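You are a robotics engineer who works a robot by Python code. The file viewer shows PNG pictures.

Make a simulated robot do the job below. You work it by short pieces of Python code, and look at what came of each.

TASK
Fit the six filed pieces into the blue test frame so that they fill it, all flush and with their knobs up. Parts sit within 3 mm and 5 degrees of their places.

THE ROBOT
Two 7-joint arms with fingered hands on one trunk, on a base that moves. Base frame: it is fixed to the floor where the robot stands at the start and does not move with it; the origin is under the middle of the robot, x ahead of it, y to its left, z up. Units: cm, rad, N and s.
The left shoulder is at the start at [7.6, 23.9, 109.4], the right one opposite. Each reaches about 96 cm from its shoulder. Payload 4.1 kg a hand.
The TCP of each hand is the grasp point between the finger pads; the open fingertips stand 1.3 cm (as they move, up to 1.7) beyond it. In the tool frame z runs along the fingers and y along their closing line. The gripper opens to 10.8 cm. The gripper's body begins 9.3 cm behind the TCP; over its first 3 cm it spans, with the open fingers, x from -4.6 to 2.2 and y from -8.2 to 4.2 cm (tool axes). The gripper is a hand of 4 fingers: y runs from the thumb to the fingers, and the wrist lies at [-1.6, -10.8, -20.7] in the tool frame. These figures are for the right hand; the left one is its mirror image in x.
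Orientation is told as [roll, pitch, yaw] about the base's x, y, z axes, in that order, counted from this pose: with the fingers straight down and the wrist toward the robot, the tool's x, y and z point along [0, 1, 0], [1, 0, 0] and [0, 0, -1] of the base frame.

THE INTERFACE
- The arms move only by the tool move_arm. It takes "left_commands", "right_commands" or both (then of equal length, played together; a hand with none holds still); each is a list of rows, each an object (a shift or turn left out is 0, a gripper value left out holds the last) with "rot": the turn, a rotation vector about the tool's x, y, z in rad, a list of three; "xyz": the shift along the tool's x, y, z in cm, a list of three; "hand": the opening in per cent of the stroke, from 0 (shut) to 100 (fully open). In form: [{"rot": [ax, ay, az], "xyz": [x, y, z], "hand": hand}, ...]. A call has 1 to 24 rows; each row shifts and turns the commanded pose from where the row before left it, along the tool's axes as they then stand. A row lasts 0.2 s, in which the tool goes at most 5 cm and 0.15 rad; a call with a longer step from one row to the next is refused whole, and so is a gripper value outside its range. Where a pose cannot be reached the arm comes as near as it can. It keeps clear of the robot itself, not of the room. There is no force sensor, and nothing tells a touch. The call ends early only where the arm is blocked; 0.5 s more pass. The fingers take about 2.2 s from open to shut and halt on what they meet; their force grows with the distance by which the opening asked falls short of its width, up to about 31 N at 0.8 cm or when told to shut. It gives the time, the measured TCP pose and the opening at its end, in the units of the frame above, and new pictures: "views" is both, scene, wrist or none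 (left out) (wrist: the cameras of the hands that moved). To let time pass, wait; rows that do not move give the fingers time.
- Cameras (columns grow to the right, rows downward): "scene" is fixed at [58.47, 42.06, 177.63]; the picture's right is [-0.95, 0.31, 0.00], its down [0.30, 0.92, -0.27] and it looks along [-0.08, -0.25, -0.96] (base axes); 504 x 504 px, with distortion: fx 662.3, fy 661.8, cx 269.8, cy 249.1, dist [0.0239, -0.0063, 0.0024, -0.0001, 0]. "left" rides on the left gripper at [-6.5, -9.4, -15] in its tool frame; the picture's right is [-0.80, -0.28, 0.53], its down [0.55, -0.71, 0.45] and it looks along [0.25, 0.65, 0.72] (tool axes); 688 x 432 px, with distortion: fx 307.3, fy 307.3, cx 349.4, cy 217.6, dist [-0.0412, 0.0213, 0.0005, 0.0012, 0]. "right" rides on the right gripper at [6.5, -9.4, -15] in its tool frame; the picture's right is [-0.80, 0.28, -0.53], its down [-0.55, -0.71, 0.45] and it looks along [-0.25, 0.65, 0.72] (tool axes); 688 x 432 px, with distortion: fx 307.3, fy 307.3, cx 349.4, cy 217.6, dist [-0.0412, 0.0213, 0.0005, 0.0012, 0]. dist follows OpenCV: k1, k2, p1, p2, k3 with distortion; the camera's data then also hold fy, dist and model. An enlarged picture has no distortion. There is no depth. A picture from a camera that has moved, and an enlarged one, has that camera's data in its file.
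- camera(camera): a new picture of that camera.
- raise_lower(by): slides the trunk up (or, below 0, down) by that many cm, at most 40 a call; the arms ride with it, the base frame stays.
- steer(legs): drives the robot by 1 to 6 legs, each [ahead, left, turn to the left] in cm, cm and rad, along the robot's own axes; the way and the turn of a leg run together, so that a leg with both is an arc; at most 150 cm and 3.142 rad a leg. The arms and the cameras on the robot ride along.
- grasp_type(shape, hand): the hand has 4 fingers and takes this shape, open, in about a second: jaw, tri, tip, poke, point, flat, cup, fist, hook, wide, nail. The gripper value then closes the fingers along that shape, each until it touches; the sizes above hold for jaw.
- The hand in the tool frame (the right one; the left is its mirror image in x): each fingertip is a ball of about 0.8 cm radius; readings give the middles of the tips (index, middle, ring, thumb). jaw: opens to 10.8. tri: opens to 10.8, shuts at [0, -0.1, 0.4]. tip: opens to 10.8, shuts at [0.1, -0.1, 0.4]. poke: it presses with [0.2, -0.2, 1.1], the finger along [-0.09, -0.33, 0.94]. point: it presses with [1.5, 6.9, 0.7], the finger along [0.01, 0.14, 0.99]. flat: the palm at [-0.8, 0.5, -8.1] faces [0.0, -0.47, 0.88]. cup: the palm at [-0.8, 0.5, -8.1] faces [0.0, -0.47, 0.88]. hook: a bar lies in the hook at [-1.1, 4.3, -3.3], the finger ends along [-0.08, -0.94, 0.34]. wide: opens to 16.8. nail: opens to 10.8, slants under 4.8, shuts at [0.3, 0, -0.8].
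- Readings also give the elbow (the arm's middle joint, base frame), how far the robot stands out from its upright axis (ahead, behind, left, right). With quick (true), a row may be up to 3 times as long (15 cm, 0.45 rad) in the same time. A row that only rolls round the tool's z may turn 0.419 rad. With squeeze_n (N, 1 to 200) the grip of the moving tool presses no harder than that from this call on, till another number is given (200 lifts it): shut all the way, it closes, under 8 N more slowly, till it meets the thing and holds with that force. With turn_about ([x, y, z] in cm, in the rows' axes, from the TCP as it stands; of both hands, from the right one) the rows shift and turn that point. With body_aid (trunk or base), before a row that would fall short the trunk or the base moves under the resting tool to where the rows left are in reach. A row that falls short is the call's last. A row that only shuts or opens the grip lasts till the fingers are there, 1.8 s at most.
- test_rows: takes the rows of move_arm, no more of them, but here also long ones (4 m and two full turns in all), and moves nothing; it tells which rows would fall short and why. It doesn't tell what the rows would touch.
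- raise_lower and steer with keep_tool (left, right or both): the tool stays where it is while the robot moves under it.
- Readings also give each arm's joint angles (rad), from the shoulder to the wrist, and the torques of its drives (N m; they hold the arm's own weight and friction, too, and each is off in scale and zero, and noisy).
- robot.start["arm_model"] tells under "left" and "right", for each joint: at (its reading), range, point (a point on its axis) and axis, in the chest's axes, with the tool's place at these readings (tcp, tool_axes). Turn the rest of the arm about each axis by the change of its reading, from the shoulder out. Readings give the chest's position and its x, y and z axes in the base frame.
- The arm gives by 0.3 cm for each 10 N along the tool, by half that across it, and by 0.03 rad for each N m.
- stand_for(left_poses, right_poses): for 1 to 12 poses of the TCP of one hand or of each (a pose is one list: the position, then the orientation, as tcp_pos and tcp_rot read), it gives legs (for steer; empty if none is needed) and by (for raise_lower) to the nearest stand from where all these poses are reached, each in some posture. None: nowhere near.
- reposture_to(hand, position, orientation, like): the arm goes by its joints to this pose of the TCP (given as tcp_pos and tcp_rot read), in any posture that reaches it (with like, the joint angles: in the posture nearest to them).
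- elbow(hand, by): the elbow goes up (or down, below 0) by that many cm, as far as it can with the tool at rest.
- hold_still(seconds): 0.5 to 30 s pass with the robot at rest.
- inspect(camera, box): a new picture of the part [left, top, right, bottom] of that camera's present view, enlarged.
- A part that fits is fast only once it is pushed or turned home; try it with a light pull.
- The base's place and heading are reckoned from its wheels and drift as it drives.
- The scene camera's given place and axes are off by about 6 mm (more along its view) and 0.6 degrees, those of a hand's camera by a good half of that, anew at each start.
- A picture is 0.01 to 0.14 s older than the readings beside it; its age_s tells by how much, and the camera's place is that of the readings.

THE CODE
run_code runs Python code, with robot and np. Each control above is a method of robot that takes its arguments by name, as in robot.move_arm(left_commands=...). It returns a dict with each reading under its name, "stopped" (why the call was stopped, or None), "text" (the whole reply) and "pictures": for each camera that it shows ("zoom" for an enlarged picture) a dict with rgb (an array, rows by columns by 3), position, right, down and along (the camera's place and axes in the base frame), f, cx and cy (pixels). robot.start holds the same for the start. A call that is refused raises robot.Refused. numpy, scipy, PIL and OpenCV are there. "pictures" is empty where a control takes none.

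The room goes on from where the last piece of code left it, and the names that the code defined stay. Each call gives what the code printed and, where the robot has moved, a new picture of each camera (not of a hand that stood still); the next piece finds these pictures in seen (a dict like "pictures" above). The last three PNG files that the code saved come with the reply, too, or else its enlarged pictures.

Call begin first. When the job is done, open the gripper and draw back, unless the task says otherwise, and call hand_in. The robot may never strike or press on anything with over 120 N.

Request:
begin()

```text
The code runs in /workdir/runs/start0.
t: 0.0
left_tcp_pos: [40.76, 33.46, 108.84]
left_tcp_rot: [-0.001, 0.002, 0.0]
left_opening: 10.75
left_shape: jaw
left_fingertips: [[-0.92, 6.06, 0.42], [1.05, 6.21, 0.47], [2.8, 6.21, -0.11], [0.81, -6.15, 0.25]]
left_joint angles: [0.304, 1.798, 0.342, 2.218, -1.447, 1.454, -2.346]
left_joint torques: [11.26, 13.39, 8.71, -5.38, 0.26, -0.57, 0.12]
left_elbow: [10.93, 60.88, 119.77]
right_tcp_pos: [52.62, 1.96, 109.35]
right_tcp_rot: [-0.002, 0.001, -0.003]
right_opening: 10.78
right_shape: jaw
right_fingertips: [[0.92, 6.11, 0.45], [-0.99, 6.21, 0.47], [-2.85, 6.25, 0.02], [-0.64, -6.1, 0.19]]
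right_joint angles: [1.728, 0.67, -0.922, 1.82, -1.888, 1.855, -1.738]
right_joint torques: [18.71, 5.86, 10.08, -2.58, 0.01, -0.19, -0.1]
right_elbow: [45.04, -31.87, 122.36]
trunk travel left (down, up): [-60.0, 34.0]
robot x, y, heading: [-0.16, 0.31, 0.0]
stands out: [60.8, 28.9, 68.7, 38.5]
chest position: [0.43, 0.17, 109.32]
chest axes: [[1.0, 0.0, -0.0032], [0.0, 1.0, -0.0016], [0.0032, 0.0016, 1.0]]
at 0 s; pictures: scene, right, left
```

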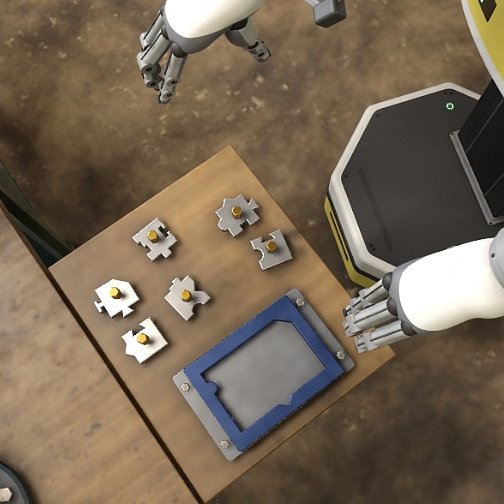

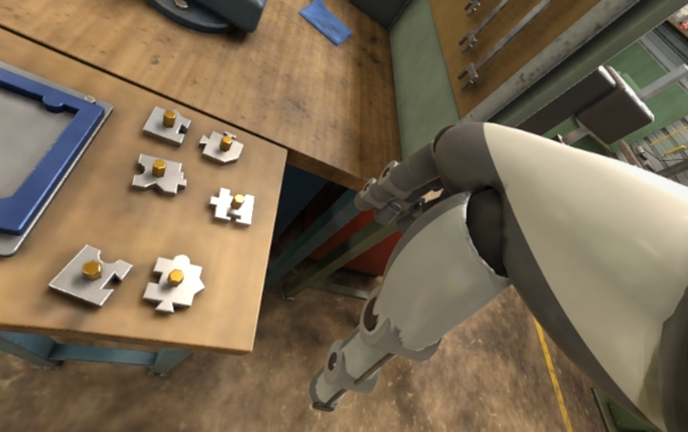

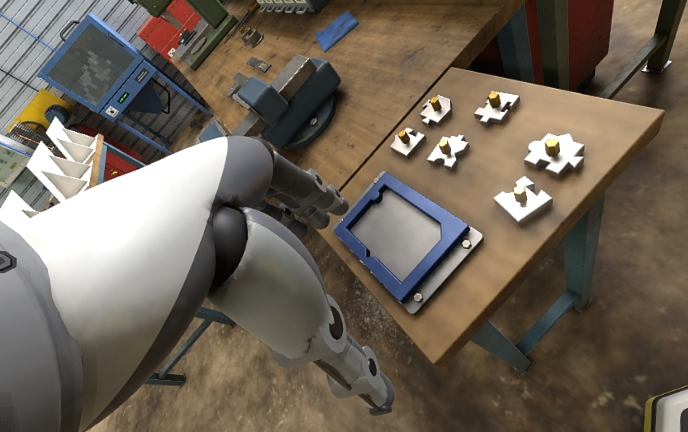

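```python
import json
from PIL import Image
print(robot.start.keys())
for k,v in robot.start['pictures'].items():
    print(k,{a:b for a,b in v.items() if a!='rgb'})
print(robot.start['arm_model'])
r=robot.inspect(camera='scene',box=[80,170,310,400])
print(r['text'])
z=r['pictures']['zoom']; print({a:b for a,b in z.items() if a!='rgb'}, z['rgb'].shape)
r2=robot.inspect(camera='scene',box=[165,275,365,475])
```

```text
dict_keys(['stopped', 'text', 't', 'left_tcp_pos', 'left_tcp_rot', 'left_opening', 'left_shape', 'left_fingertips', 'left_joint angles', 'left_joint torques', 'left_elbow', 'right_tcp_pos', 'right_tcp_rot', 'right_opening', 'right_shape', 'right_fingertips', 'right_joint angles', 'right_joint torques', 'right_elbow', 'trunk travel left (down, up)', 'robot x, y, heading', 'stands out', 'chest position', 'chest axes', 'pictures', 'arm_model'])
scene {'position': array([ 58.47,  42.06, 177.63]), 'right': array([-0.951 ,  0.3092,  0.    ]), 'down': array([ 0.2982,  0.917 , -0.2651]), 'along': array([-0.082 , -0.2521, -0.9642]), 'f': 662.3, 'cx': 269.8, 'cy': 249.1, 'fy': 661.8, 'dist': array([ 0.0239, -0.0063,  0.0024, -0.0001,  0.    ]), 'model': 'radial', 'age_s': 0.11}
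right {'position': array([ 43.3 ,   8.54, 124.33]), 'right': array([ 0.2852, -0.7979,  0.531 ]), 'down': array([-0.7063, -0.5495, -0.4463]), 'along': array([ 0.6479, -0.2478, -0.7202]), 'f': 307.3, 'cx': 349.4, 'cy': 217.6, 'fy': 307.3, 'dist': array([-0.0412,  0.0213,  0.0005,  0.0012,  0.    ]), 'model': 'radial', 'age_s': 0.037}
left {'position': array([ 31.33,  26.89, 123.85]), 'right': array([-0.2836, -0.7976, -0.5323]), 'down': array([-0.7056,  0.5494, -0.4474]), 'along': array([ 0.6494,  0.2487, -0.7186]), 'f': 307.3, 'cx': 349.4, 'cy': 217.6, 'fy': 307.3, 'dist': array([-0.0412,  0.0213,  0.0005,  0.0012,  0.    ]), 'model': 'radial', 'age_s': 0.037}
{'left': {'at': [0.30369, 1.79751, 0.34226, 2.21779, -1.44688, 1.45456, -2.34607], 'range': [[-1.15192, 2.96706], [-0.40143, 2.56563], [-2.56563, 2.56563], [0.03491, 2.51327], [-2.86234, 2.86234], [-2.00713, 2.00713], [-3.00197, 3.00197]], 'point': [[6.65, 16.39, 0.08], [7.3, 23.72, 0.19], [7.54, 34.9, 2.82], [10.62, 60.49, 10.82], [18.77, 55.14, 15.97], [29.05, 34.64, 20.48], [32.39, 34.65, 16.11]], 'axis': [[0.001, -0.9549, -0.297], [0.9533, -0.0888, 0.2886], [-0.0211, -0.9731, -0.2296], [0.6037, 0.1706, -0.7788], [-0.6231, 0.7103, -0.3274], [0.5681, 0.6987, 0.4347], [-0.6062, -0.0019, 0.7953]], 'slides': [False, False, False, False, False, False, False], 'tcp': [39.99, 33.07, -0.16], 'tool_axes': [[0.0001, 1.0, 0.0025], [1.0, -0.0002, 0.0055], [0.0055, 0.0025, -1.0]]}, 'right': {'at': [1.72788, 0.66968, -0.92188, 1.81951, -1.88792, 1.85581, -1.73748], 'range': [[-1.15192, 2.96706], [-0.40143, 2.56563], [-2.56563, 2.56563], [0.03491, 2.51327], [-2.86234, 2.86234], [-2.00713, 2.00713], [-3.00197, 3.00197]], 'point': [[6.65, -16.74, 0.02], [8.79, -23.36, 2.42], [19.36, -26.84, 5.28], [44.61, -32.11, 13.19], [47.11, -22.34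, 17.66], [41.01, -0.03, 21.01], [44.34, -0.02, 16.63]], 'axis': [[-0.001, -0.9558, 0.294], [0.1595, -0.2904, -0.9435], [0.9202, -0.3025, 0.2486], [-0.3432, -0.3173, 0.8841], [-0.0438, 0.9456, 0.3224], [-0.7845, 0.1672, -0.5972], [0.606, 0.0019, -0.7955]], 'slides': [False, False, False, False, False, False, False], 'tcp': [51.94, 1.64, 0.37], 'tool_axes': [[-0.0001, 1.0, 0.0023], [1.0, 0.0001, 0.0052], [0.0052, 0.0023, -1.0]]}}
2.19 times; it has an f, cx and cy of its own
{'position': array([ 58.47,  42.06, 177.63]), 'right': array([-0.951 ,  0.3092,  0.    ]), 'down': array([ 0.2982,  0.917 , -0.2651]), 'along': array([-0.082 , -0.2521, -0.9642]), 'f': 1452.8, 'cx': 415.6, 'cy': 173.7, 'age_s': 0.11} (504, 504, 3)
at 0 s; pictures: 002_zoom.png, 003_zoom.png
```

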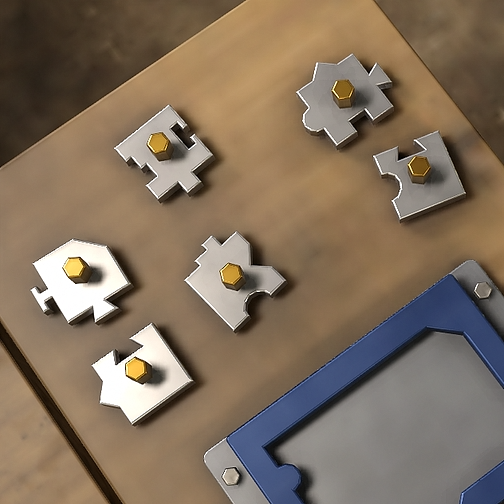

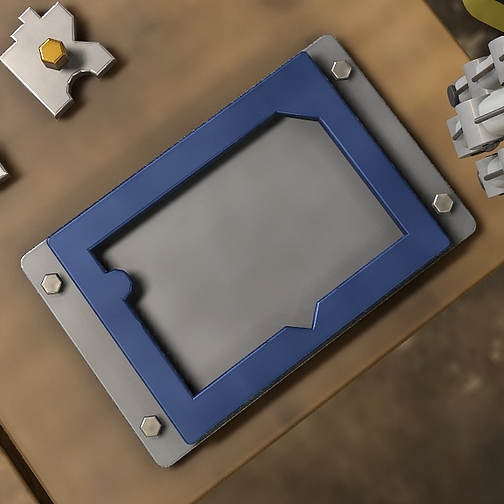

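```python
import cv2, pickle
from scipy.spatial.transform import Rotation as Rot
def ray(p,u,v):
    f=p['f']; fy=p.get('fy',f)
    if 'dist' in p:
        K=np.array([[f,0,p['cx']],[0,fy,p['cy']],[0,0,1]])
        x,y=cv2.undistortPoints(np.array([[[u,v]]],float),K,np.array(p['dist']))[0,0]
    else:
        x=(u-p['cx'])/f; y=(v-p['cy'])/fy
    d=np.array(p['along'])+x*np.array(p['right'])+y*np.array(p['down'])
    return np.array(p['position'],float),d/np.linalg.norm(d)
def onz(p,u,v,z):
    o,d=ray(p,u,v); return o+d*(z-o[2])/d[2]
def proj(p,P):
    P=np.atleast_2d(np.array(P,float))-np.array(p['position'])
    X=P@np.array(p['right']);Y=P@np.array(p['down']);Z=P@np.array(p['along'])
    x=X/Z;y=Y/Z
    if 'dist' in p:
        k1,k2,p1,p2,k3=p['dist']; r2=x*x+y*y
        g=1+k1*r2+k2*r2*r2+k3*r2**3
        x,y=x*g+2*p1*x*y+p2*(r2+2*x*x), y*g+p1*(r2+2*y*y)+2*p2*x*y
    return np.stack([x*p['f']+p['cx'],y*p.get('fy',p['f'])+p['cy']],1)
def tri(obs):
    A=np.zeros((3,3));b=np.zeros(3);rs=[]
    for p,u,v in obs:
        o,d=ray(p,u,v);M=np.eye(3)-np.outer(d,d);A+=M;b+=M@o;rs.append((o,M))
    X=np.linalg.solve(A,b)
    return X,[float(np.linalg.norm(M@(X-o))) for o,M in rs]
S=robot.start['pictures']
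kn={'A':((237,211),(176,276),(552,144)),'B':((271,246),(91,268),(519,190)),'C':((153,236),(239,199),(495,96)),'D':((186,295),(159,164),(445,144)),'E':((115,292),(227,139),(433,100)),'F':((143,338),(169,114),(403,133))}
for k,(s,r_,l) in kn.items():
    print(k,tri([(S['scene'],*s),(S['right'],*r_),(S['left'],*l)]), tri([(S['right'],*r_),(S['left'],*l)]))
Z0={}
for k,(s,_,_) in kn.items():
    Z0[k]=robot.inspect(camera='scene',box=[s[0]-40,s[1]-38,s[0]+40,s[1]+42])['pictures']['zoom']
im=np.vstack([np.hstack([Z0[k]['rgb'] for k in 'ABC']),np.hstack([Z0[k]['rgb'] for k in 'DEF'])])
Image.fromarray(im).save('all.png')
```

```text
A (array([53.91730527, 12.0047788 , 89.394611  ]), [0.39506336805060494, 0.41086175271666703, 0.051203931982455715]) (array([54.3546854 , 11.77782251, 88.82367841]), [0.11266451376828603, 0.11266451376829675])
B (array([50.94649891, 18.34598648, 89.43548259]), [0.3895624848933132, 0.3244124943374305, 0.12069519838724455]) (array([51.20129007, 18.20488266, 89.18237569]), [0.10769177343217723, 0.10769177343217551])
C (array([66.0329198 , 11.70156752, 89.39338122]), [0.4978468774222693, 0.4652272675984703, 0.2117744503083248]) (array([66.57610475, 11.40183713, 88.94947543]), [0.21011115973520073, 0.21011115973520578])
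D (array([64.02539826, 21.21374497, 89.35958282]), [0.46180484610466604, 0.49032629892565827, 0.31398444580489265]) (array([64.39887367, 21.05276147, 89.10088223]), [0.32300805842714964, 0.32300805842711255])
E (array([73.02644384, 17.92932745, 89.75830499]), [0.4796148442111163, 0.5160934389925922, 0.06789820052735036]) (array([74.0450288 , 17.75962304, 88.98577181]), [0.1270008715334623, 0.12700087153346148])
F (array([71.04820582, 25.0149609 , 89.61409614]), [0.527244440254433, 0.4377900569568973, 0.2807197529968217]) (array([71.41223732, 24.83522329, 89.44434387]), [0.2397522870970942, 0.23975228709709961])
at 0 s; pictures: all.png
```

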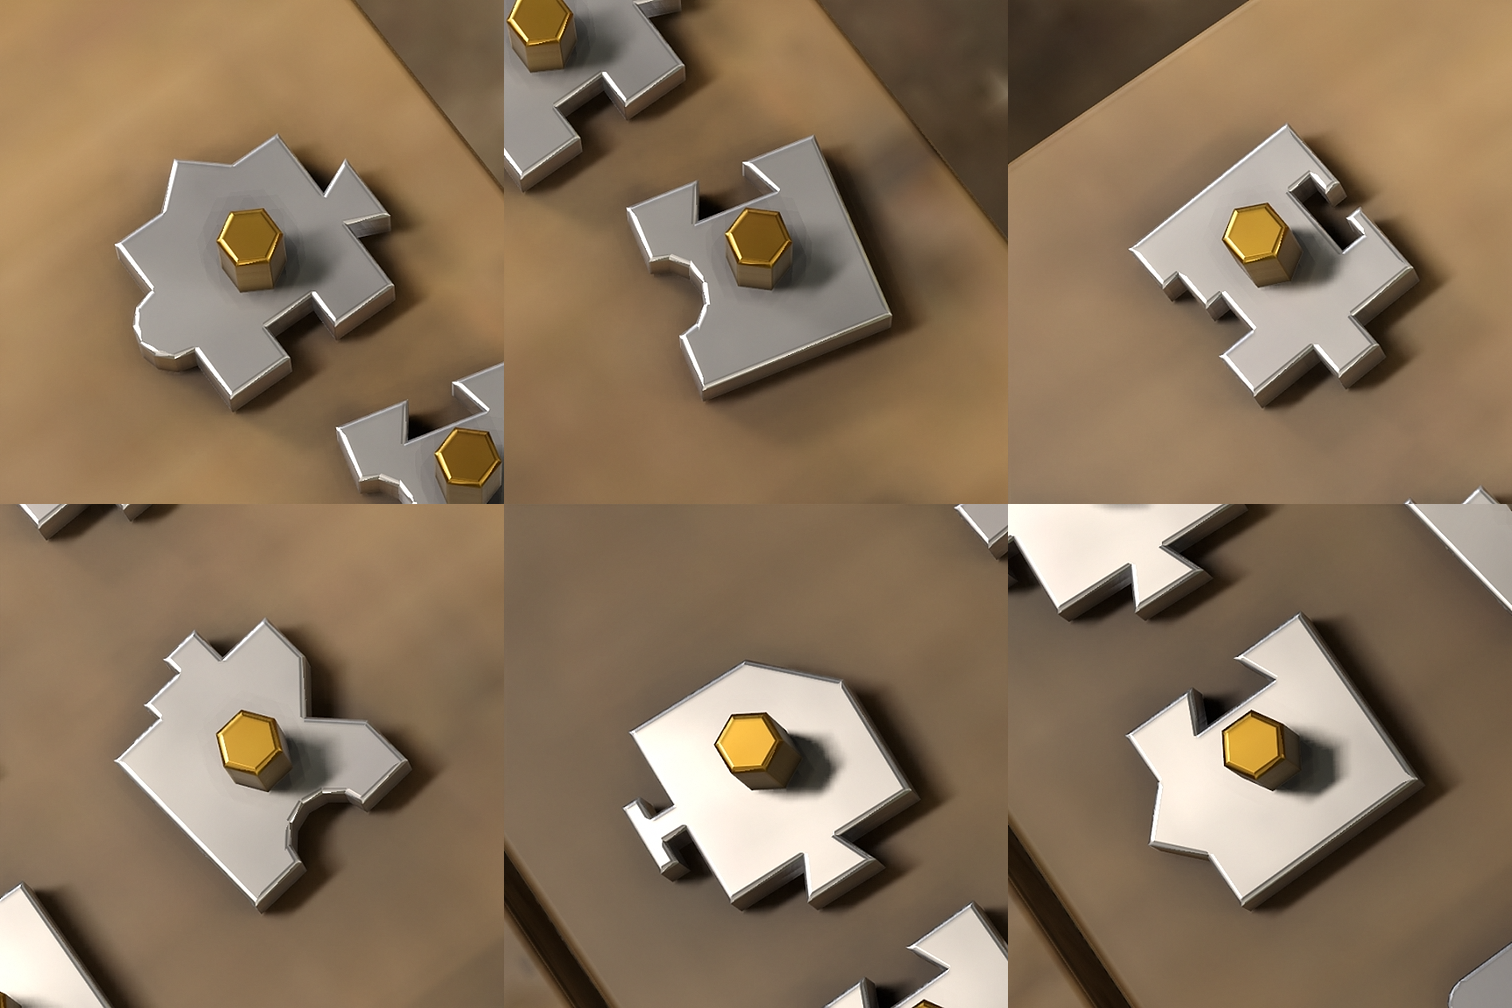

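```python
import time
def tiles(cam,boxes):
    return [robot.inspect(camera=cam,box=[int(x) for x in b])['pictures']['zoom'] for b in boxes]
t0=time.time()
FT=tiles('scene',[[x,y,x+84,y+84] for y in (285,335,385) for x in (168,222,276)])
print(time.time()-t0)
def ortho(ps,c,size,z,res=0.02,ang=0.0):
    # image: right = a, up = b ; a=(cos,sin)
    W=int(size[0]/res);H=int(size[1]/res)
    a=np.array([np.cos(ang),np.sin(ang)]);b=np.array([-a[1],a[0]])
    uu,vv=np.meshgrid((np.arange(W)-W/2)*res,-(np.arange(H)-H/2)*res)
    P=np.stack([c[0]+uu*a[0]+vv*b[0],c[1]+uu*a[1]+vv*b[1],np.full_like(uu,z)],-1).reshape(-1,3)
    out=np.zeros((H,W,3),np.uint8);best=np.zeros((H,W))
    for p in (ps if isinstance(ps,list) else [ps]):
        q=proj(p,P).reshape(H,W,2).astype(np.float32)
        h,w=p['rgb'].shape[:2]
        d=np.minimum(np.minimum(q[...,0],w-1-q[...,0]),np.minimum(q[...,1],h-1-q[...,1]))
        im=cv2.remap(np.ascontiguousarray(p['rgb']),q[...,0],q[...,1],cv2.INTER_CUBIC)
        m=d>best; out[m]=im[m];best[m]=d[m]
    return out
for u,v in [(201,375),(242,433),(326,369),(292,320),(276,320)]:
    print(onz(S['scene'],u,v,87))
Image.fromarray(ortho(FT,(53.5,34.5),(26,20),87,0.02)).save('frame.png')
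a=tiles('left',[[330,160,490,320]]); b=tiles('right',[[40,220,220,330]])
Image.fromarray(a[0]['rgb']).save('a.png');Image.fromarray(b[0]['rgb']).save('b.png')
```

```text
4.093635320663452
[65.00624029 32.21879169 87.        ]
[61.99271529 41.08187282 87.        ]
[48.74034089 36.67315905 87.        ]
[50.98813586 28.94715579 87.        ]
[53.08433387 28.2660593  87.        ]
at 0 s; pictures: frame.png, a.png, b.png
```

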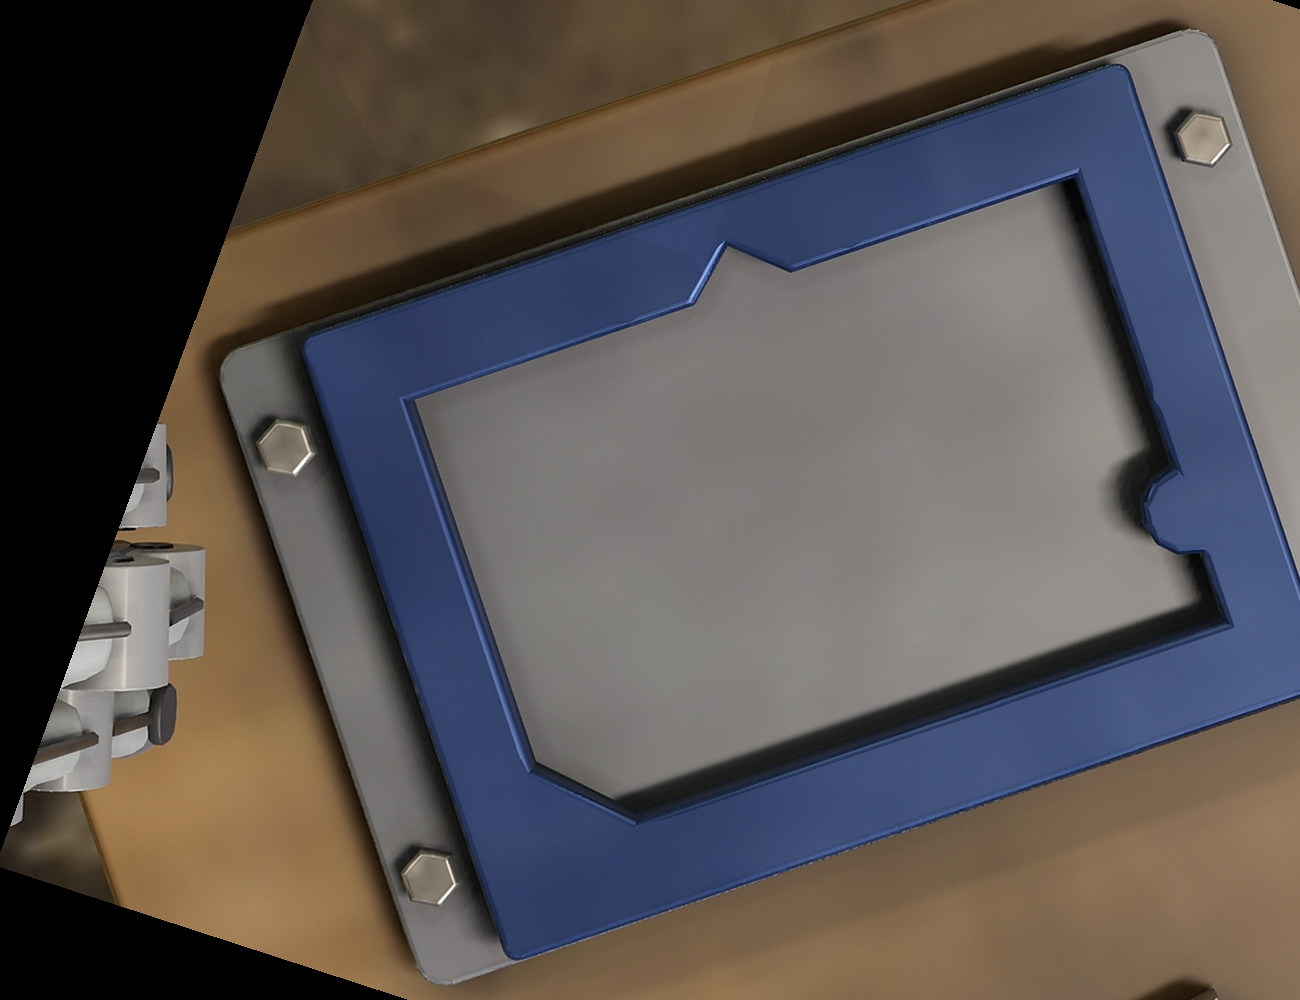

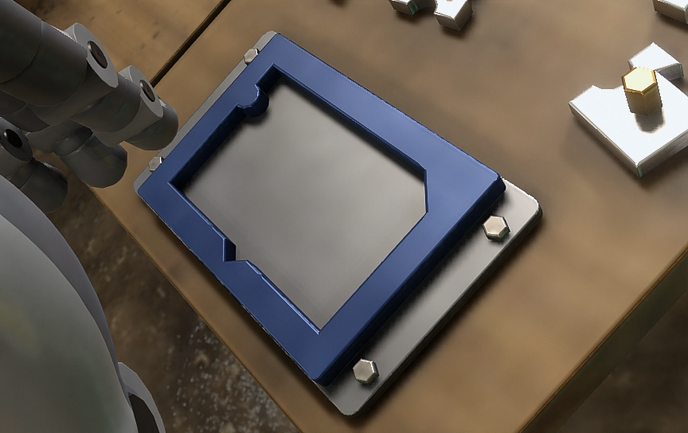

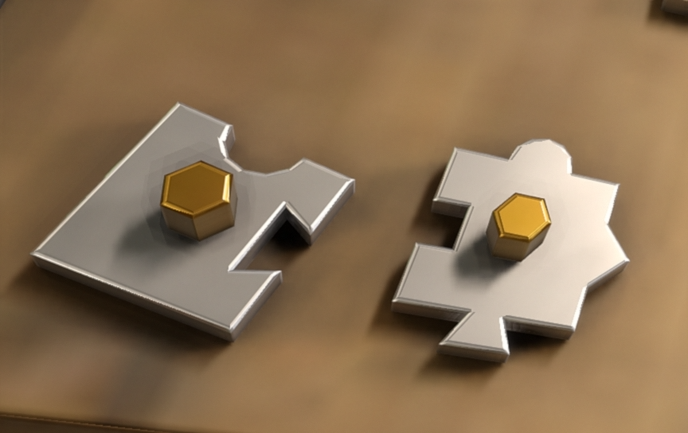

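```python
b0=b[0]
for (u,v),(uu,vv) in zip([(179,102),(32,255),(232,333),(197,187)],[(200,390),(387,319),(309,137),(254,235)]):
    print(tri([(b0,u,v),(Z0['B'],uu,vv)]))
off={'A':(0,0),'B':(504,0),'C':(1008,0),'D':(0,504),'E':(504,504),'F':(1008,504)}
# frame axes: a = long side (towards bump end), b = towards V notch. edge from p to q along +a
edges={'A':((277,135),(117,245)),'B':((813,137),(891,319)),'C':((1287,126),(1130,249)),'D':((257,901),(117,762)),'E':((746,662),(631,733)),'F':((1301,614),(1417,781))}
ZT=87.2
def w(k,p,z=None): return onz(Z0[k],p[0]-off[k][0],p[1]-off[k][1],z or ZT)
for k,(p,q) in edges.items():
    d=w(k,q)-w(k,p); print(k,np.degrees(np.arctan2(d[1],d[0])),np.linalg.norm(d))
```

```text
(array([53.04152654, 20.8110358 , 87.43805918]), [0.43719971849979195, 0.43719971849978745])
(array([48.52918541, 20.52673004, 87.10559497]), [0.41188436737934886, 0.41188436737934514])
(array([48.84867082, 15.94326558, 87.23192937]), [0.4038973672678579, 0.40389736726785536])
(array([50.95025315, 18.36845015, 89.56641367]), [0.40008619366796644, 0.4000861936679841])
A 18.333720681974324 4.505794953851656
B 94.07223448968838 4.6017493177879025
C 22.51314201160096 4.496367790084088
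D -62.086112980591075 4.4343132778681005
E 15.352858055284582 2.922205593973365
F 108.3662597397321 4.518898710100039
at 0 s; pictures: none, as the robot has not moved
```

```python
R0=np.array([[0,1,0],[1,0,0],[0,0,-1.]]).T
def Rm(rpy): return Rot.from_euler('xyz',rpy).as_matrix()@R0
def Ry(deg): return Rm([0,0,np.radians(deg)])
def rpy(R): return Rot.from_matrix(R@R0.T).as_euler('xyz')
st=dict(robot.start)
def upd(r):
    for k,v in r.items():
        if k not in('pictures',): st[k]=v
    return r
def pose(h): return np.array(st[h+'_tcp_pos'],float),Rm(st[h+'_tcp_rot'])
def mkrows(p0,Ra,p1,Rb,step=4.0,rstep=0.12,n=None):
    rv=Rot.from_matrix(Ra.T@Rb).as_rotvec()
    n=n or max(1,int(np.ceil(max(np.linalg.norm(p1-p0)/step,np.linalg.norm(rv)/rstep))))
    rows=[];R=Ra.copy();dR=Rot.from_rotvec(rv/n).as_matrix()
    for i in range(n):
        rows.append({'xyz':[float(x) for x in R.T@((p1-p0)/n)],'rot':[float(x) for x in rv/n]});R=R@dR
    return rows
p,R=pose('left')
print(R@np.array([0.25,0.65,0.72]), S['left']['along'])
for P in [(57,34,92),(54,12,92),(72,22,92)]:
    for yaw in range(-150,151,30):
        rows=mkrows(p,R,np.array(P,float),Ry(yaw),n=12)
        r=robot.test_rows(left_commands=rows)
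        print(P,yaw,r['text'][:230].replace('\n',' '))
```

```text
[ 0.6485582   0.24927988 -0.7215482 ] [ 0.6494  0.2487 -0.7186]
(57, 34, 92) -150 left hand would fall short: row 3, 4, 5, 6, 7, 8, 9, 10, 11, 12 (row 3: joint 7 at its end (1 is at the shoulder); short by 0.7 cm and 0.087 rad; another posture of the arm reaches the last pose; with body_aid the robot looks for 
(57, 34, 92) -120 left hand would fall short: row 4, 5, 6, 7, 8, 9, 10, 11, 12 (row 4: joint 7 at its end (1 is at the shoulder); short by 1.4 cm and 0.14 rad; another posture of the arm reaches the last pose; with body_aid the robot looks for a pl
(57, 34, 92) -90 left hand would fall short: row 5, 6, 7, 8, 9, 10, 11, 12 (row 5: joint 7 at its end (1 is at the shoulder); short by 1.8 cm and 0.122 rad; another posture of the arm reaches the last pose; with body_aid the robot looks for a plac
(57, 34, 92) -60 left hand would fall short: row 6, 7, 8, 9, 10, 11, 12 (row 6: joint 7 at its end (1 is at the shoulder); short by 0.4 cm and 0.017 rad; another posture of the arm reaches the last pose; with body_aid the robot looks for a place f
(57, 34, 92) -30 left hand would fall short: row 12 (row 12: joint 7 at its end (1 is at the shoulder); short by 2.1 cm and 0.07 rad; another posture of the arm reaches the last pose; with body_aid the robot looks for a place from which the rows a
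(57, 34, 92) 0 every row is in reach left fingertips at the last pose, as now bent (base frame): [[62.9, 33.0, 91.7], [63.0, 34.9, 91.7], [63.0, 36.7, 92.1], [50.7, 34.6, 91.9]]
(57, 34, 92) 30 every row is in reach left fingertips at the last pose, as now bent (base frame): [[62.6, 36.2, 91.7], [61.7, 37.9, 91.7], [60.8, 39.4, 92.1], [51.2, 31.5, 91.9]]
(57, 34, 92) 60 every row is in reach left fingertips at the last pose, as now bent (base frame): [[60.7, 38.7, 91.7], [59.1, 39.8, 91.7], [57.5, 40.7, 92.1], [53.2, 29.0, 91.9]]
(57, 34, 92) 90 every row is in reach left fingertips at the last pose, as now bent (base frame): [[57.7, 40.0, 91.7], [55.8, 40.1, 91.7], [54.0, 40.1, 92.1], [56.1, 27.8, 91.9]]
(57, 34, 92) 120 every row is in reach left fingertips at the last pose, as now bent (base frame): [[54.6, 39.6, 91.7], [52.9, 38.8, 91.7], [51.3, 37.9, 92.1], [59.3, 28.3, 91.9]]
(57, 34, 92) 150 left hand would fall short: row 8, 9, 10, 11, 12 (row 8: joint 1, 2 at its end (1 is at the shoulder); short by 0.6 cm and 0.052 rad; another posture of the arm reaches the last pose; with body_aid the robot looks for a place from
(54, 12, 92) -150 left hand would fall short: row 4, 5, 6, 7, 8, 9, 10, 11, 12 (row 4: joint 7 at its end (1 is at the shoulder); short by 1.3 cm and 0.122 rad; another posture of the arm reaches the last pose; with body_aid the robot looks for a p
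(54, 12, 92) -120 left hand would fall short: row 5, 6, 7, 8, 9, 10, 11, 12 (row 5: joint 7 at its end (1 is at the shoulder); short by 1.3 cm and 0.105 rad; another posture of the arm reaches the last pose; with body_aid the robot looks for a plac
(54, 12, 92) -90 left hand would fall short: row 7, 8, 9, 10, 11, 12 (row 7: joint 7 at its end (1 is at the shoulder); short by 1.9 cm and 0.105 rad; another posture of the arm reaches the last pose; with body_aid the robot looks for a place from
(54, 12, 92) -60 left hand would fall short: row 11, 12 (row 11: joint 7 at its end (1 is at the shoulder); short by 0.8 cm and 0.035 rad; another posture of the arm reaches the last pose; with body_aid the robot looks for a place from which the r
(54, 12, 92) -30 every row is in reach left fingertips at the last pose, as now bent (base frame): [[58.7, 8.1, 91.7], [59.7, 9.7, 91.7], [60.6, 11.2, 92.1], [48.9, 15.6, 91.8]]
(54, 12, 92) 0 every row is in reach left fingertips at the last pose, as now bent (base frame): [[59.9, 11.0, 91.7], [60.0, 12.9, 91.7], [60.0, 14.7, 92.1], [47.7, 12.6, 91.8]]
(54, 12, 92) 30 every row is in reach left fingertips at the last pose, as now bent (base frame): [[59.6, 14.2, 91.7], [58.7, 15.8, 91.7], [57.8, 17.4, 92.1], [48.2, 9.4, 91.8]]
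(54, 12, 92) 60 left hand would fall short: row 11, 12 (row 11: the arm would meet the other arm; short by 2.5 cm and 0.087 rad; the last pose is in reach with the trunk moved by 10.0 cm; with body_aid the robot looks for a place from which the r
(54, 12, 92) 90 left hand would fall short: row 10, 11, 12 (row 10: the arm would meet the other arm; short by 2.5 cm and 0.14 rad; the last pose is in reach with the trunk moved by 10.0 cm; with body_aid the robot looks for a place from which th
(54, 12, 92) 120 left hand would fall short: row 9, 10, 11, 12 (row 9: the arm would meet the other arm; short by 1.8 cm and 0.122 rad; the last pose is in reach with the trunk moved by 10.0 cm; with body_aid the robot looks for a place from which
(54, 12, 92) 150 left hand would fall short: row 8, 9, 10, 11, 12 (row 8: the arm would meet the other arm; short by 0.7 cm and 0.07 rad; the last pose is in reach with the trunk moved by -5.0 cm; with body_aid the robot looks for a place from whi
(72, 22, 92) -150 left hand would fall short: row 3, 4, 5, 6, 7, 8, 9, 10, 11, 12 (row 3: joint 7 at its end (1 is at the shoulder); short by 0.6 cm and 0.052 rad; no clear posture reaches the last pose from here; it does with the base 10.0 cm ahea
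(72, 22, 92) -120 left hand would fall short: row 4, 5, 6, 7, 8, 9, 10, 11, 12 (row 4: joint 7 at its end (1 is at the shoulder); short by 1.6 cm and 0.105 rad; another posture of the arm reaches the last pose; with body_aid the robot looks for a p
(72, 22, 92) -90 left hand would fall short: row 5, 6, 7, 8, 9, 10, 11, 12 (row 5: joint 7 at its end (1 is at the shoulder); short by 1.2 cm and 0.07 rad; another posture of the arm reaches the last pose; with body_aid the robot looks for a place
(72, 22, 92) -60 left hand would fall short: row 7, 8, 9, 10, 11, 12 (row 7: joint 7 at its end (1 is at the shoulder); short by 1.3 cm and 0.035 rad; another posture of the arm reaches the last pose; with body_aid the robot looks for a place from
(72, 22, 92) -30 left hand would fall short: row 12 (row 12: joint 7 at its end (1 is at the shoulder); short by 1.1 cm and 0.017 rad; another posture of the arm reaches the last pose; with body_aid the robot looks for a place from which the rows 
(72, 22, 92) 0 every row is in reach left fingertips at the last pose, as now bent (base frame): [[77.9, 21.0, 91.7], [78.0, 22.9, 91.7], [78.0, 24.7, 92.1], [65.7, 22.6, 91.9]]
(72, 22, 92) 30 every row is in reach left fingertips at the last pose, as now bent (base frame): [[77.6, 24.1, 91.7], [76.7, 25.8, 91.7], [75.8, 27.4, 92.1], [66.2, 19.4, 91.9]]
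(72, 22, 92) 60 every row is in reach left fingertips at the last pose, as now bent (base frame): [[75.7, 26.7, 91.7], [74.1, 27.7, 91.7], [72.5, 28.6, 92.1], [68.2, 16.9, 91.9]]
(72, 22, 92) 90 every row is in reach left fingertips at the last pose, as now bent (base frame): [[72.7, 28.0, 91.7], [70.8, 28.1, 91.7], [69.0, 28.1, 92.1], [71.1, 15.8, 91.9]]
(72, 22, 92) 120 every row is in reach left fingertips at the last pose, as now bent (base frame): [[69.6, 27.6, 91.7], [67.9, 26.8, 91.7], [66.3, 25.9, 92.1], [74.3, 16.3, 91.9]]
(72, 22, 92) 150 left hand would fall short: row 12 (row 12: joint 3, 6 at its end (1 is at the shoulder); short by 0.5 cm and 0.035 rad; another posture of the arm reaches the last pose; with body_aid the robot looks for a place from which the ro
at 0 s; pictures: scene
```

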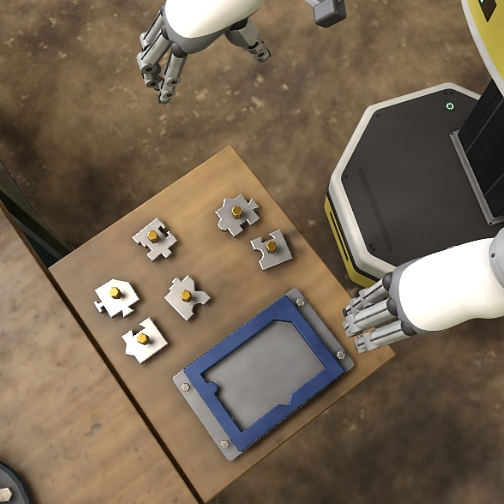

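```python
ang0={'A':18.33+180,'B':94.07-90,'C':22.51,'D':-62.09+180,'E':15.35,'F':108.37}  # direction of the piece's a-axis now
kpx={'A':(249,234),'B':(758,235),'C':(1255,233),'D':(250,740),'E':(747,741),'F':(1254,742)}
cen={k:w(k,kpx[k],89.4)[:2] for k in kpx}
print(cen)
for row in ('BAF','ECD'):
    ims=[]
    for k in row:
        im=ortho(Z0[k],cen[k],(7.2,7.2),ZT,0.01,np.radians(ang0[k]))
        for t in range(-3,4):
            c=360+100*t
            cv2.line(im,(c,0),(c,12),(0,255,0),1);cv2.line(im,(0,c),(12,c),(0,255,0),1)
        ims.append(im)
    Image.fromarray(np.hstack(ims)).save(row+'.png')
im=ortho(FT,(56.9,34.6),(16.5,12.5),87.7,0.01,np.radians(18.7));Image.fromarray(im).save('frame.png')
```

```text
{'A': array([53.65197253, 12.14816638]), 'B': array([50.5930752 , 18.53255931]), 'C': array([65.86010909, 12.0011092 ]), 'D': array([63.771797  , 21.53567469]), 'E': array([72.94343608, 18.12700573]), 'F': array([70.90057405, 25.36459629])}
at 0 s; pictures: frame.png
```

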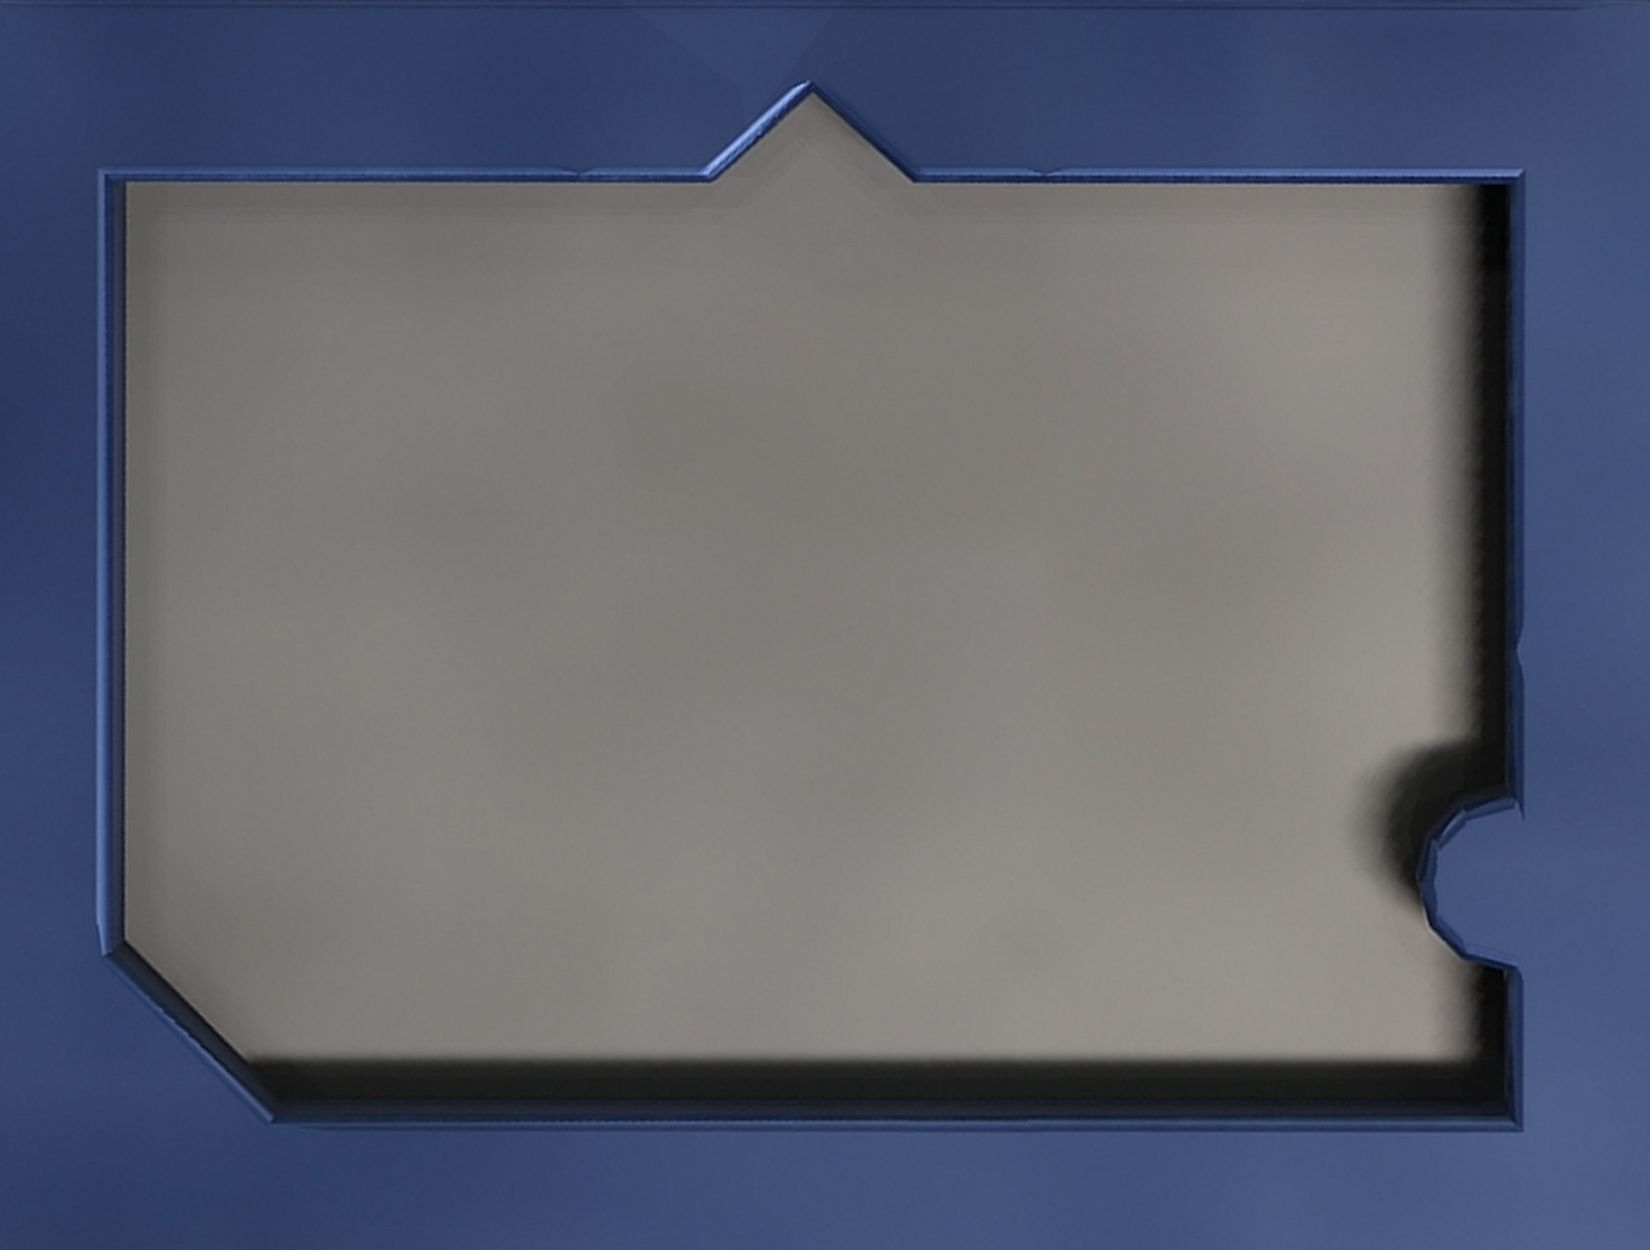

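View /workdir/runs/start0/BAF.png

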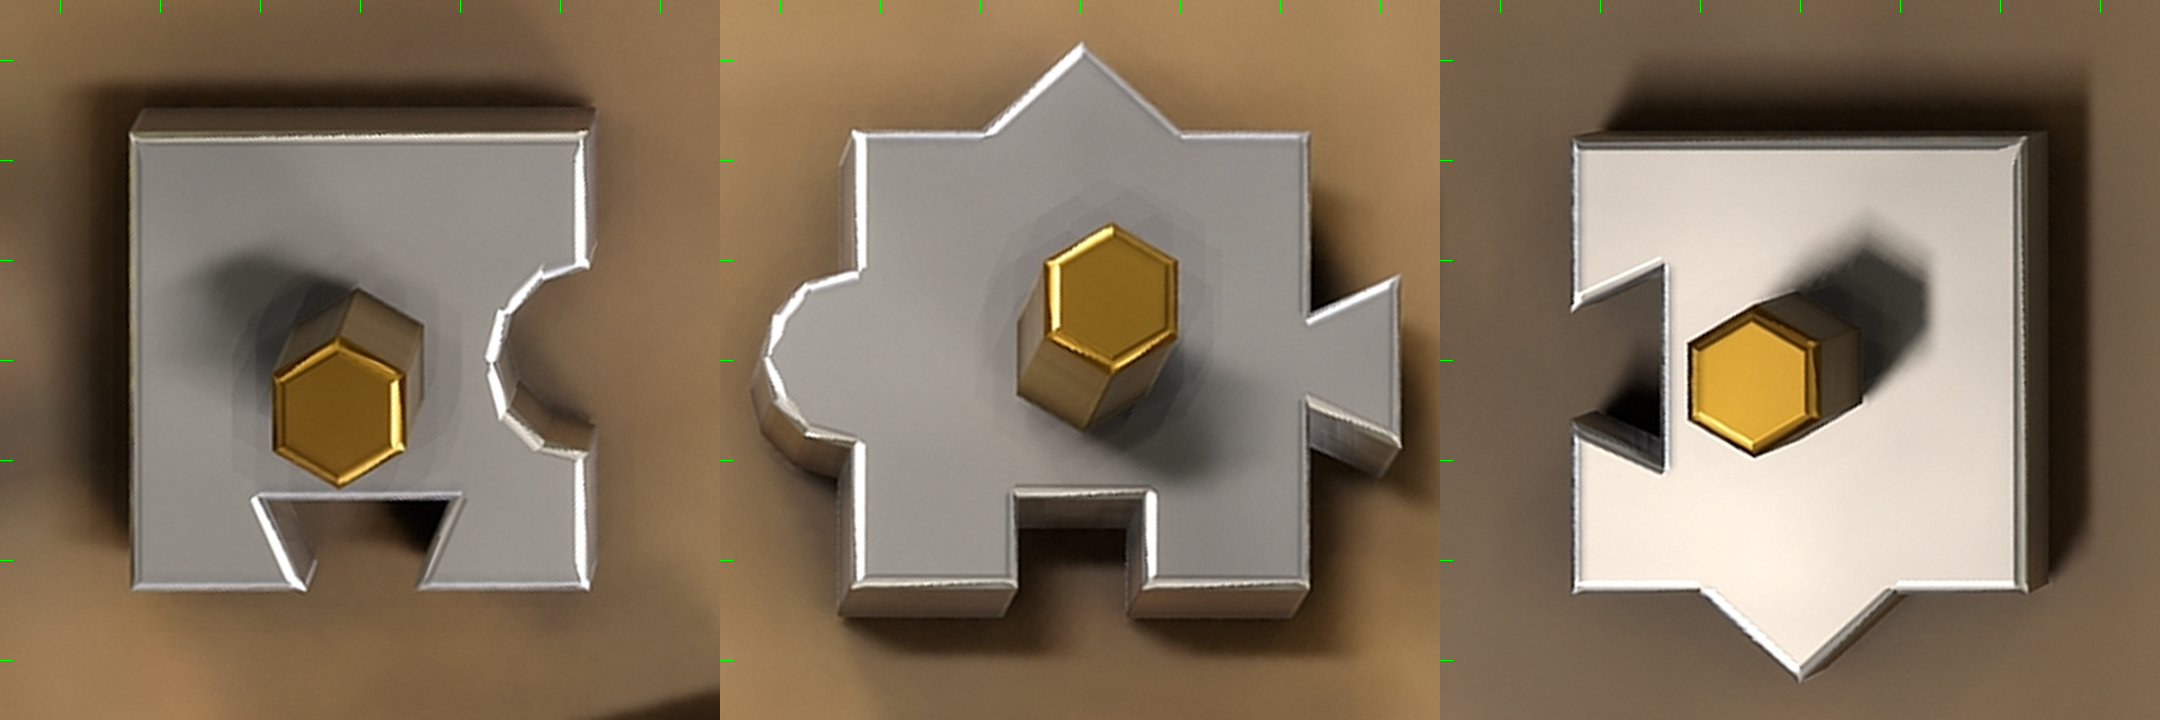

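View /workdir/runs/start0/ECD.png

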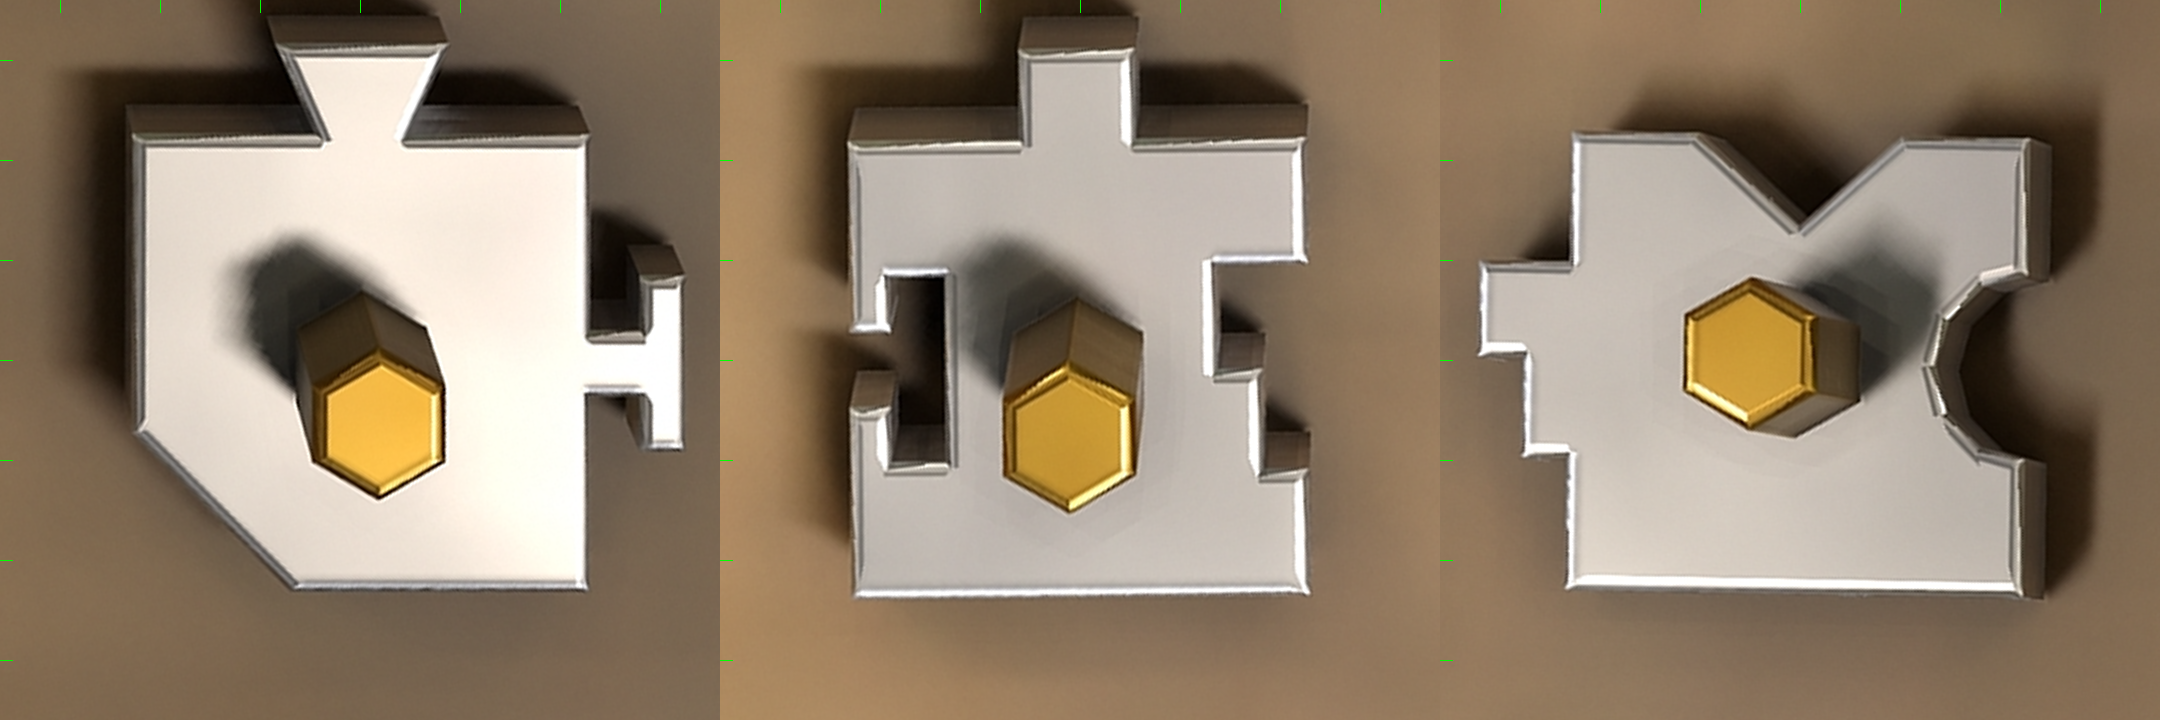

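```python
cmd={h:pose(h) for h in('left','right')}
def send(h,rows,**kw):
    r=None
    for i in range(0,len(rows),24):
        r=upd(robot.move_arm(**{h+'_commands':rows[i:i+24]},**kw))
        if r['stopped']:
            print('STOPPED',r['stopped'], r['text'][:400]); break
    return r
def go(h,P=None,R=None,hand=None,step=3.0,rstep=0.1,check=True,**kw):
    p0,Ra=cmd[h]; P=p0 if P is None else np.array(P,float); R=Ra if R is None else R
    rows=mkrows(p0,Ra,P,R,step,rstep)
    if hand is not None:
        for x in rows: x['hand']=hand
    if check and len(rows)<=24:
        t=robot.test_rows(**{h+'_commands':rows})['text']
        if 'every row is in reach' not in t: raise Exception(t)
    r=send(h,rows,**kw)
    cmd[h]=(P,R) if not r['stopped'] else pose(h)
    return r
def show(h):
    print(h,'t',st['t'],st[h+'_tcp_pos'],np.degrees(st[h+'_tcp_rot']).round(2),'open',st[h+'_opening'],'cmd',cmd[h][0].round(2),np.degrees(rpy(cmd[h][1])).round(2))
r=go('left',(55,28,101),Ry(18.7)); show('left')
r=upd(robot.grasp_type(shape='tri',hand='left')); print(r['text'])
r=send('left',[{'hand':14}]); print(r['left_fingertips'],r['left_opening'])
```

```text
left t 2.4 [54.99, 27.99, 101.03] [-0.11  0.   18.56] open 10.75 cmd [ 55.  28. 101.] [ 0.   0.  18.7]
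t: 3.3
left_tcp_pos: [55.01, 28.0, 101.0]
left_tcp_rot: [-0.002, 0.001, 0.324]
left_opening: 10.53
left_shape: tri
left_fingertips: [[-1.01, 6.1, 0.49], [1.05, 6.21, 0.47], [2.7, -0.79, -5.61], [0.81, -6.15, 0.25]]
left_joint angles: [-0.595, 2.525, 0.679, 1.948, -1.531, 0.895, -1.799]
left_joint torques: [19.43, 3.57, 8.01, -6.94, 0.18, -0.25, 0.07]
left_elbow: [22.03, 45.84, 136.6]
right_tcp_pos: [52.61, 1.95, 109.35]
right_tcp_rot: [-0.002, 0.001, -0.003]
right_opening: 10.78
right_shape: jaw
right_fingertips: [[0.92, 6.11, 0.45], [-0.99, 6.21, 0.47], [-2.85, 6.25, 0.02], [-0.64, -6.1, 0.19]]
right_joint angles: [1.73, 0.668, -0.923, 1.82, -1.887, 1.857, -1.737]
right_joint torques: [18.67, 5.0, 9.32, -2.0, -0.17, -0.21, -0.07]
right_elbow: [45.02, -31.94, 122.5]
trunk travel left (down, up): [-60.0, 34.0]
robot x, y, heading: [-0.16, 0.31, 0.0]
stands out: [62.7, 28.9, 54.5, 38.5]
chest position: [0.45, 0.06, 109.24]
chest axes: [[1.0, 0.0, -0.0038], [0.0, 1.0, -0.001], [0.0038, 0.001, 1.0]]
[[-0.96, 1.44, 0.34], [1.05, 1.46, 0.41], [2.72, -0.74, -5.97], [-0.04, -1.5, 0.32]] 1.54
at 6 s; pictures: scene, left
```

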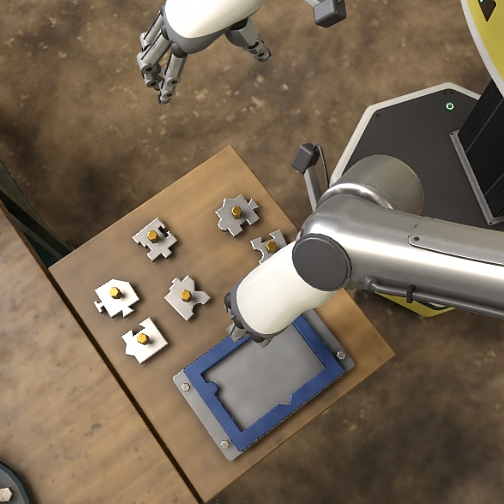

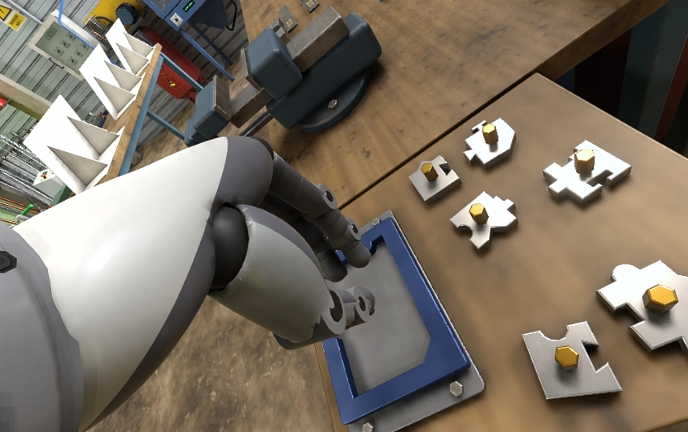

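```python
a=tiles('left',[[290,215,430,345]])[0]
c=robot.camera(camera='right')['pictures']['right']
print(proj(c,cmd['left'][0]))
Image.fromarray(a['rgb']).save('a.png');Image.fromarray(c['rgb']).save('b.png')
print({k:v for k,v in a.items() if k!='rgb'})
```

```text
[[-32.58867673  84.16619441]]
{'position': array([ 48.26,  18.8 , 115.91]), 'right': array([-0.0146, -0.8481, -0.5296]), 'down': array([-0.843 ,  0.2951, -0.4496]), 'along': array([ 0.5377,  0.4399, -0.7193]), 'f': 1015.8, 'cx': 308.8, 'cy': 8.7, 'age_s': 0.043}
at 6 s; pictures: a.png, b.png
```

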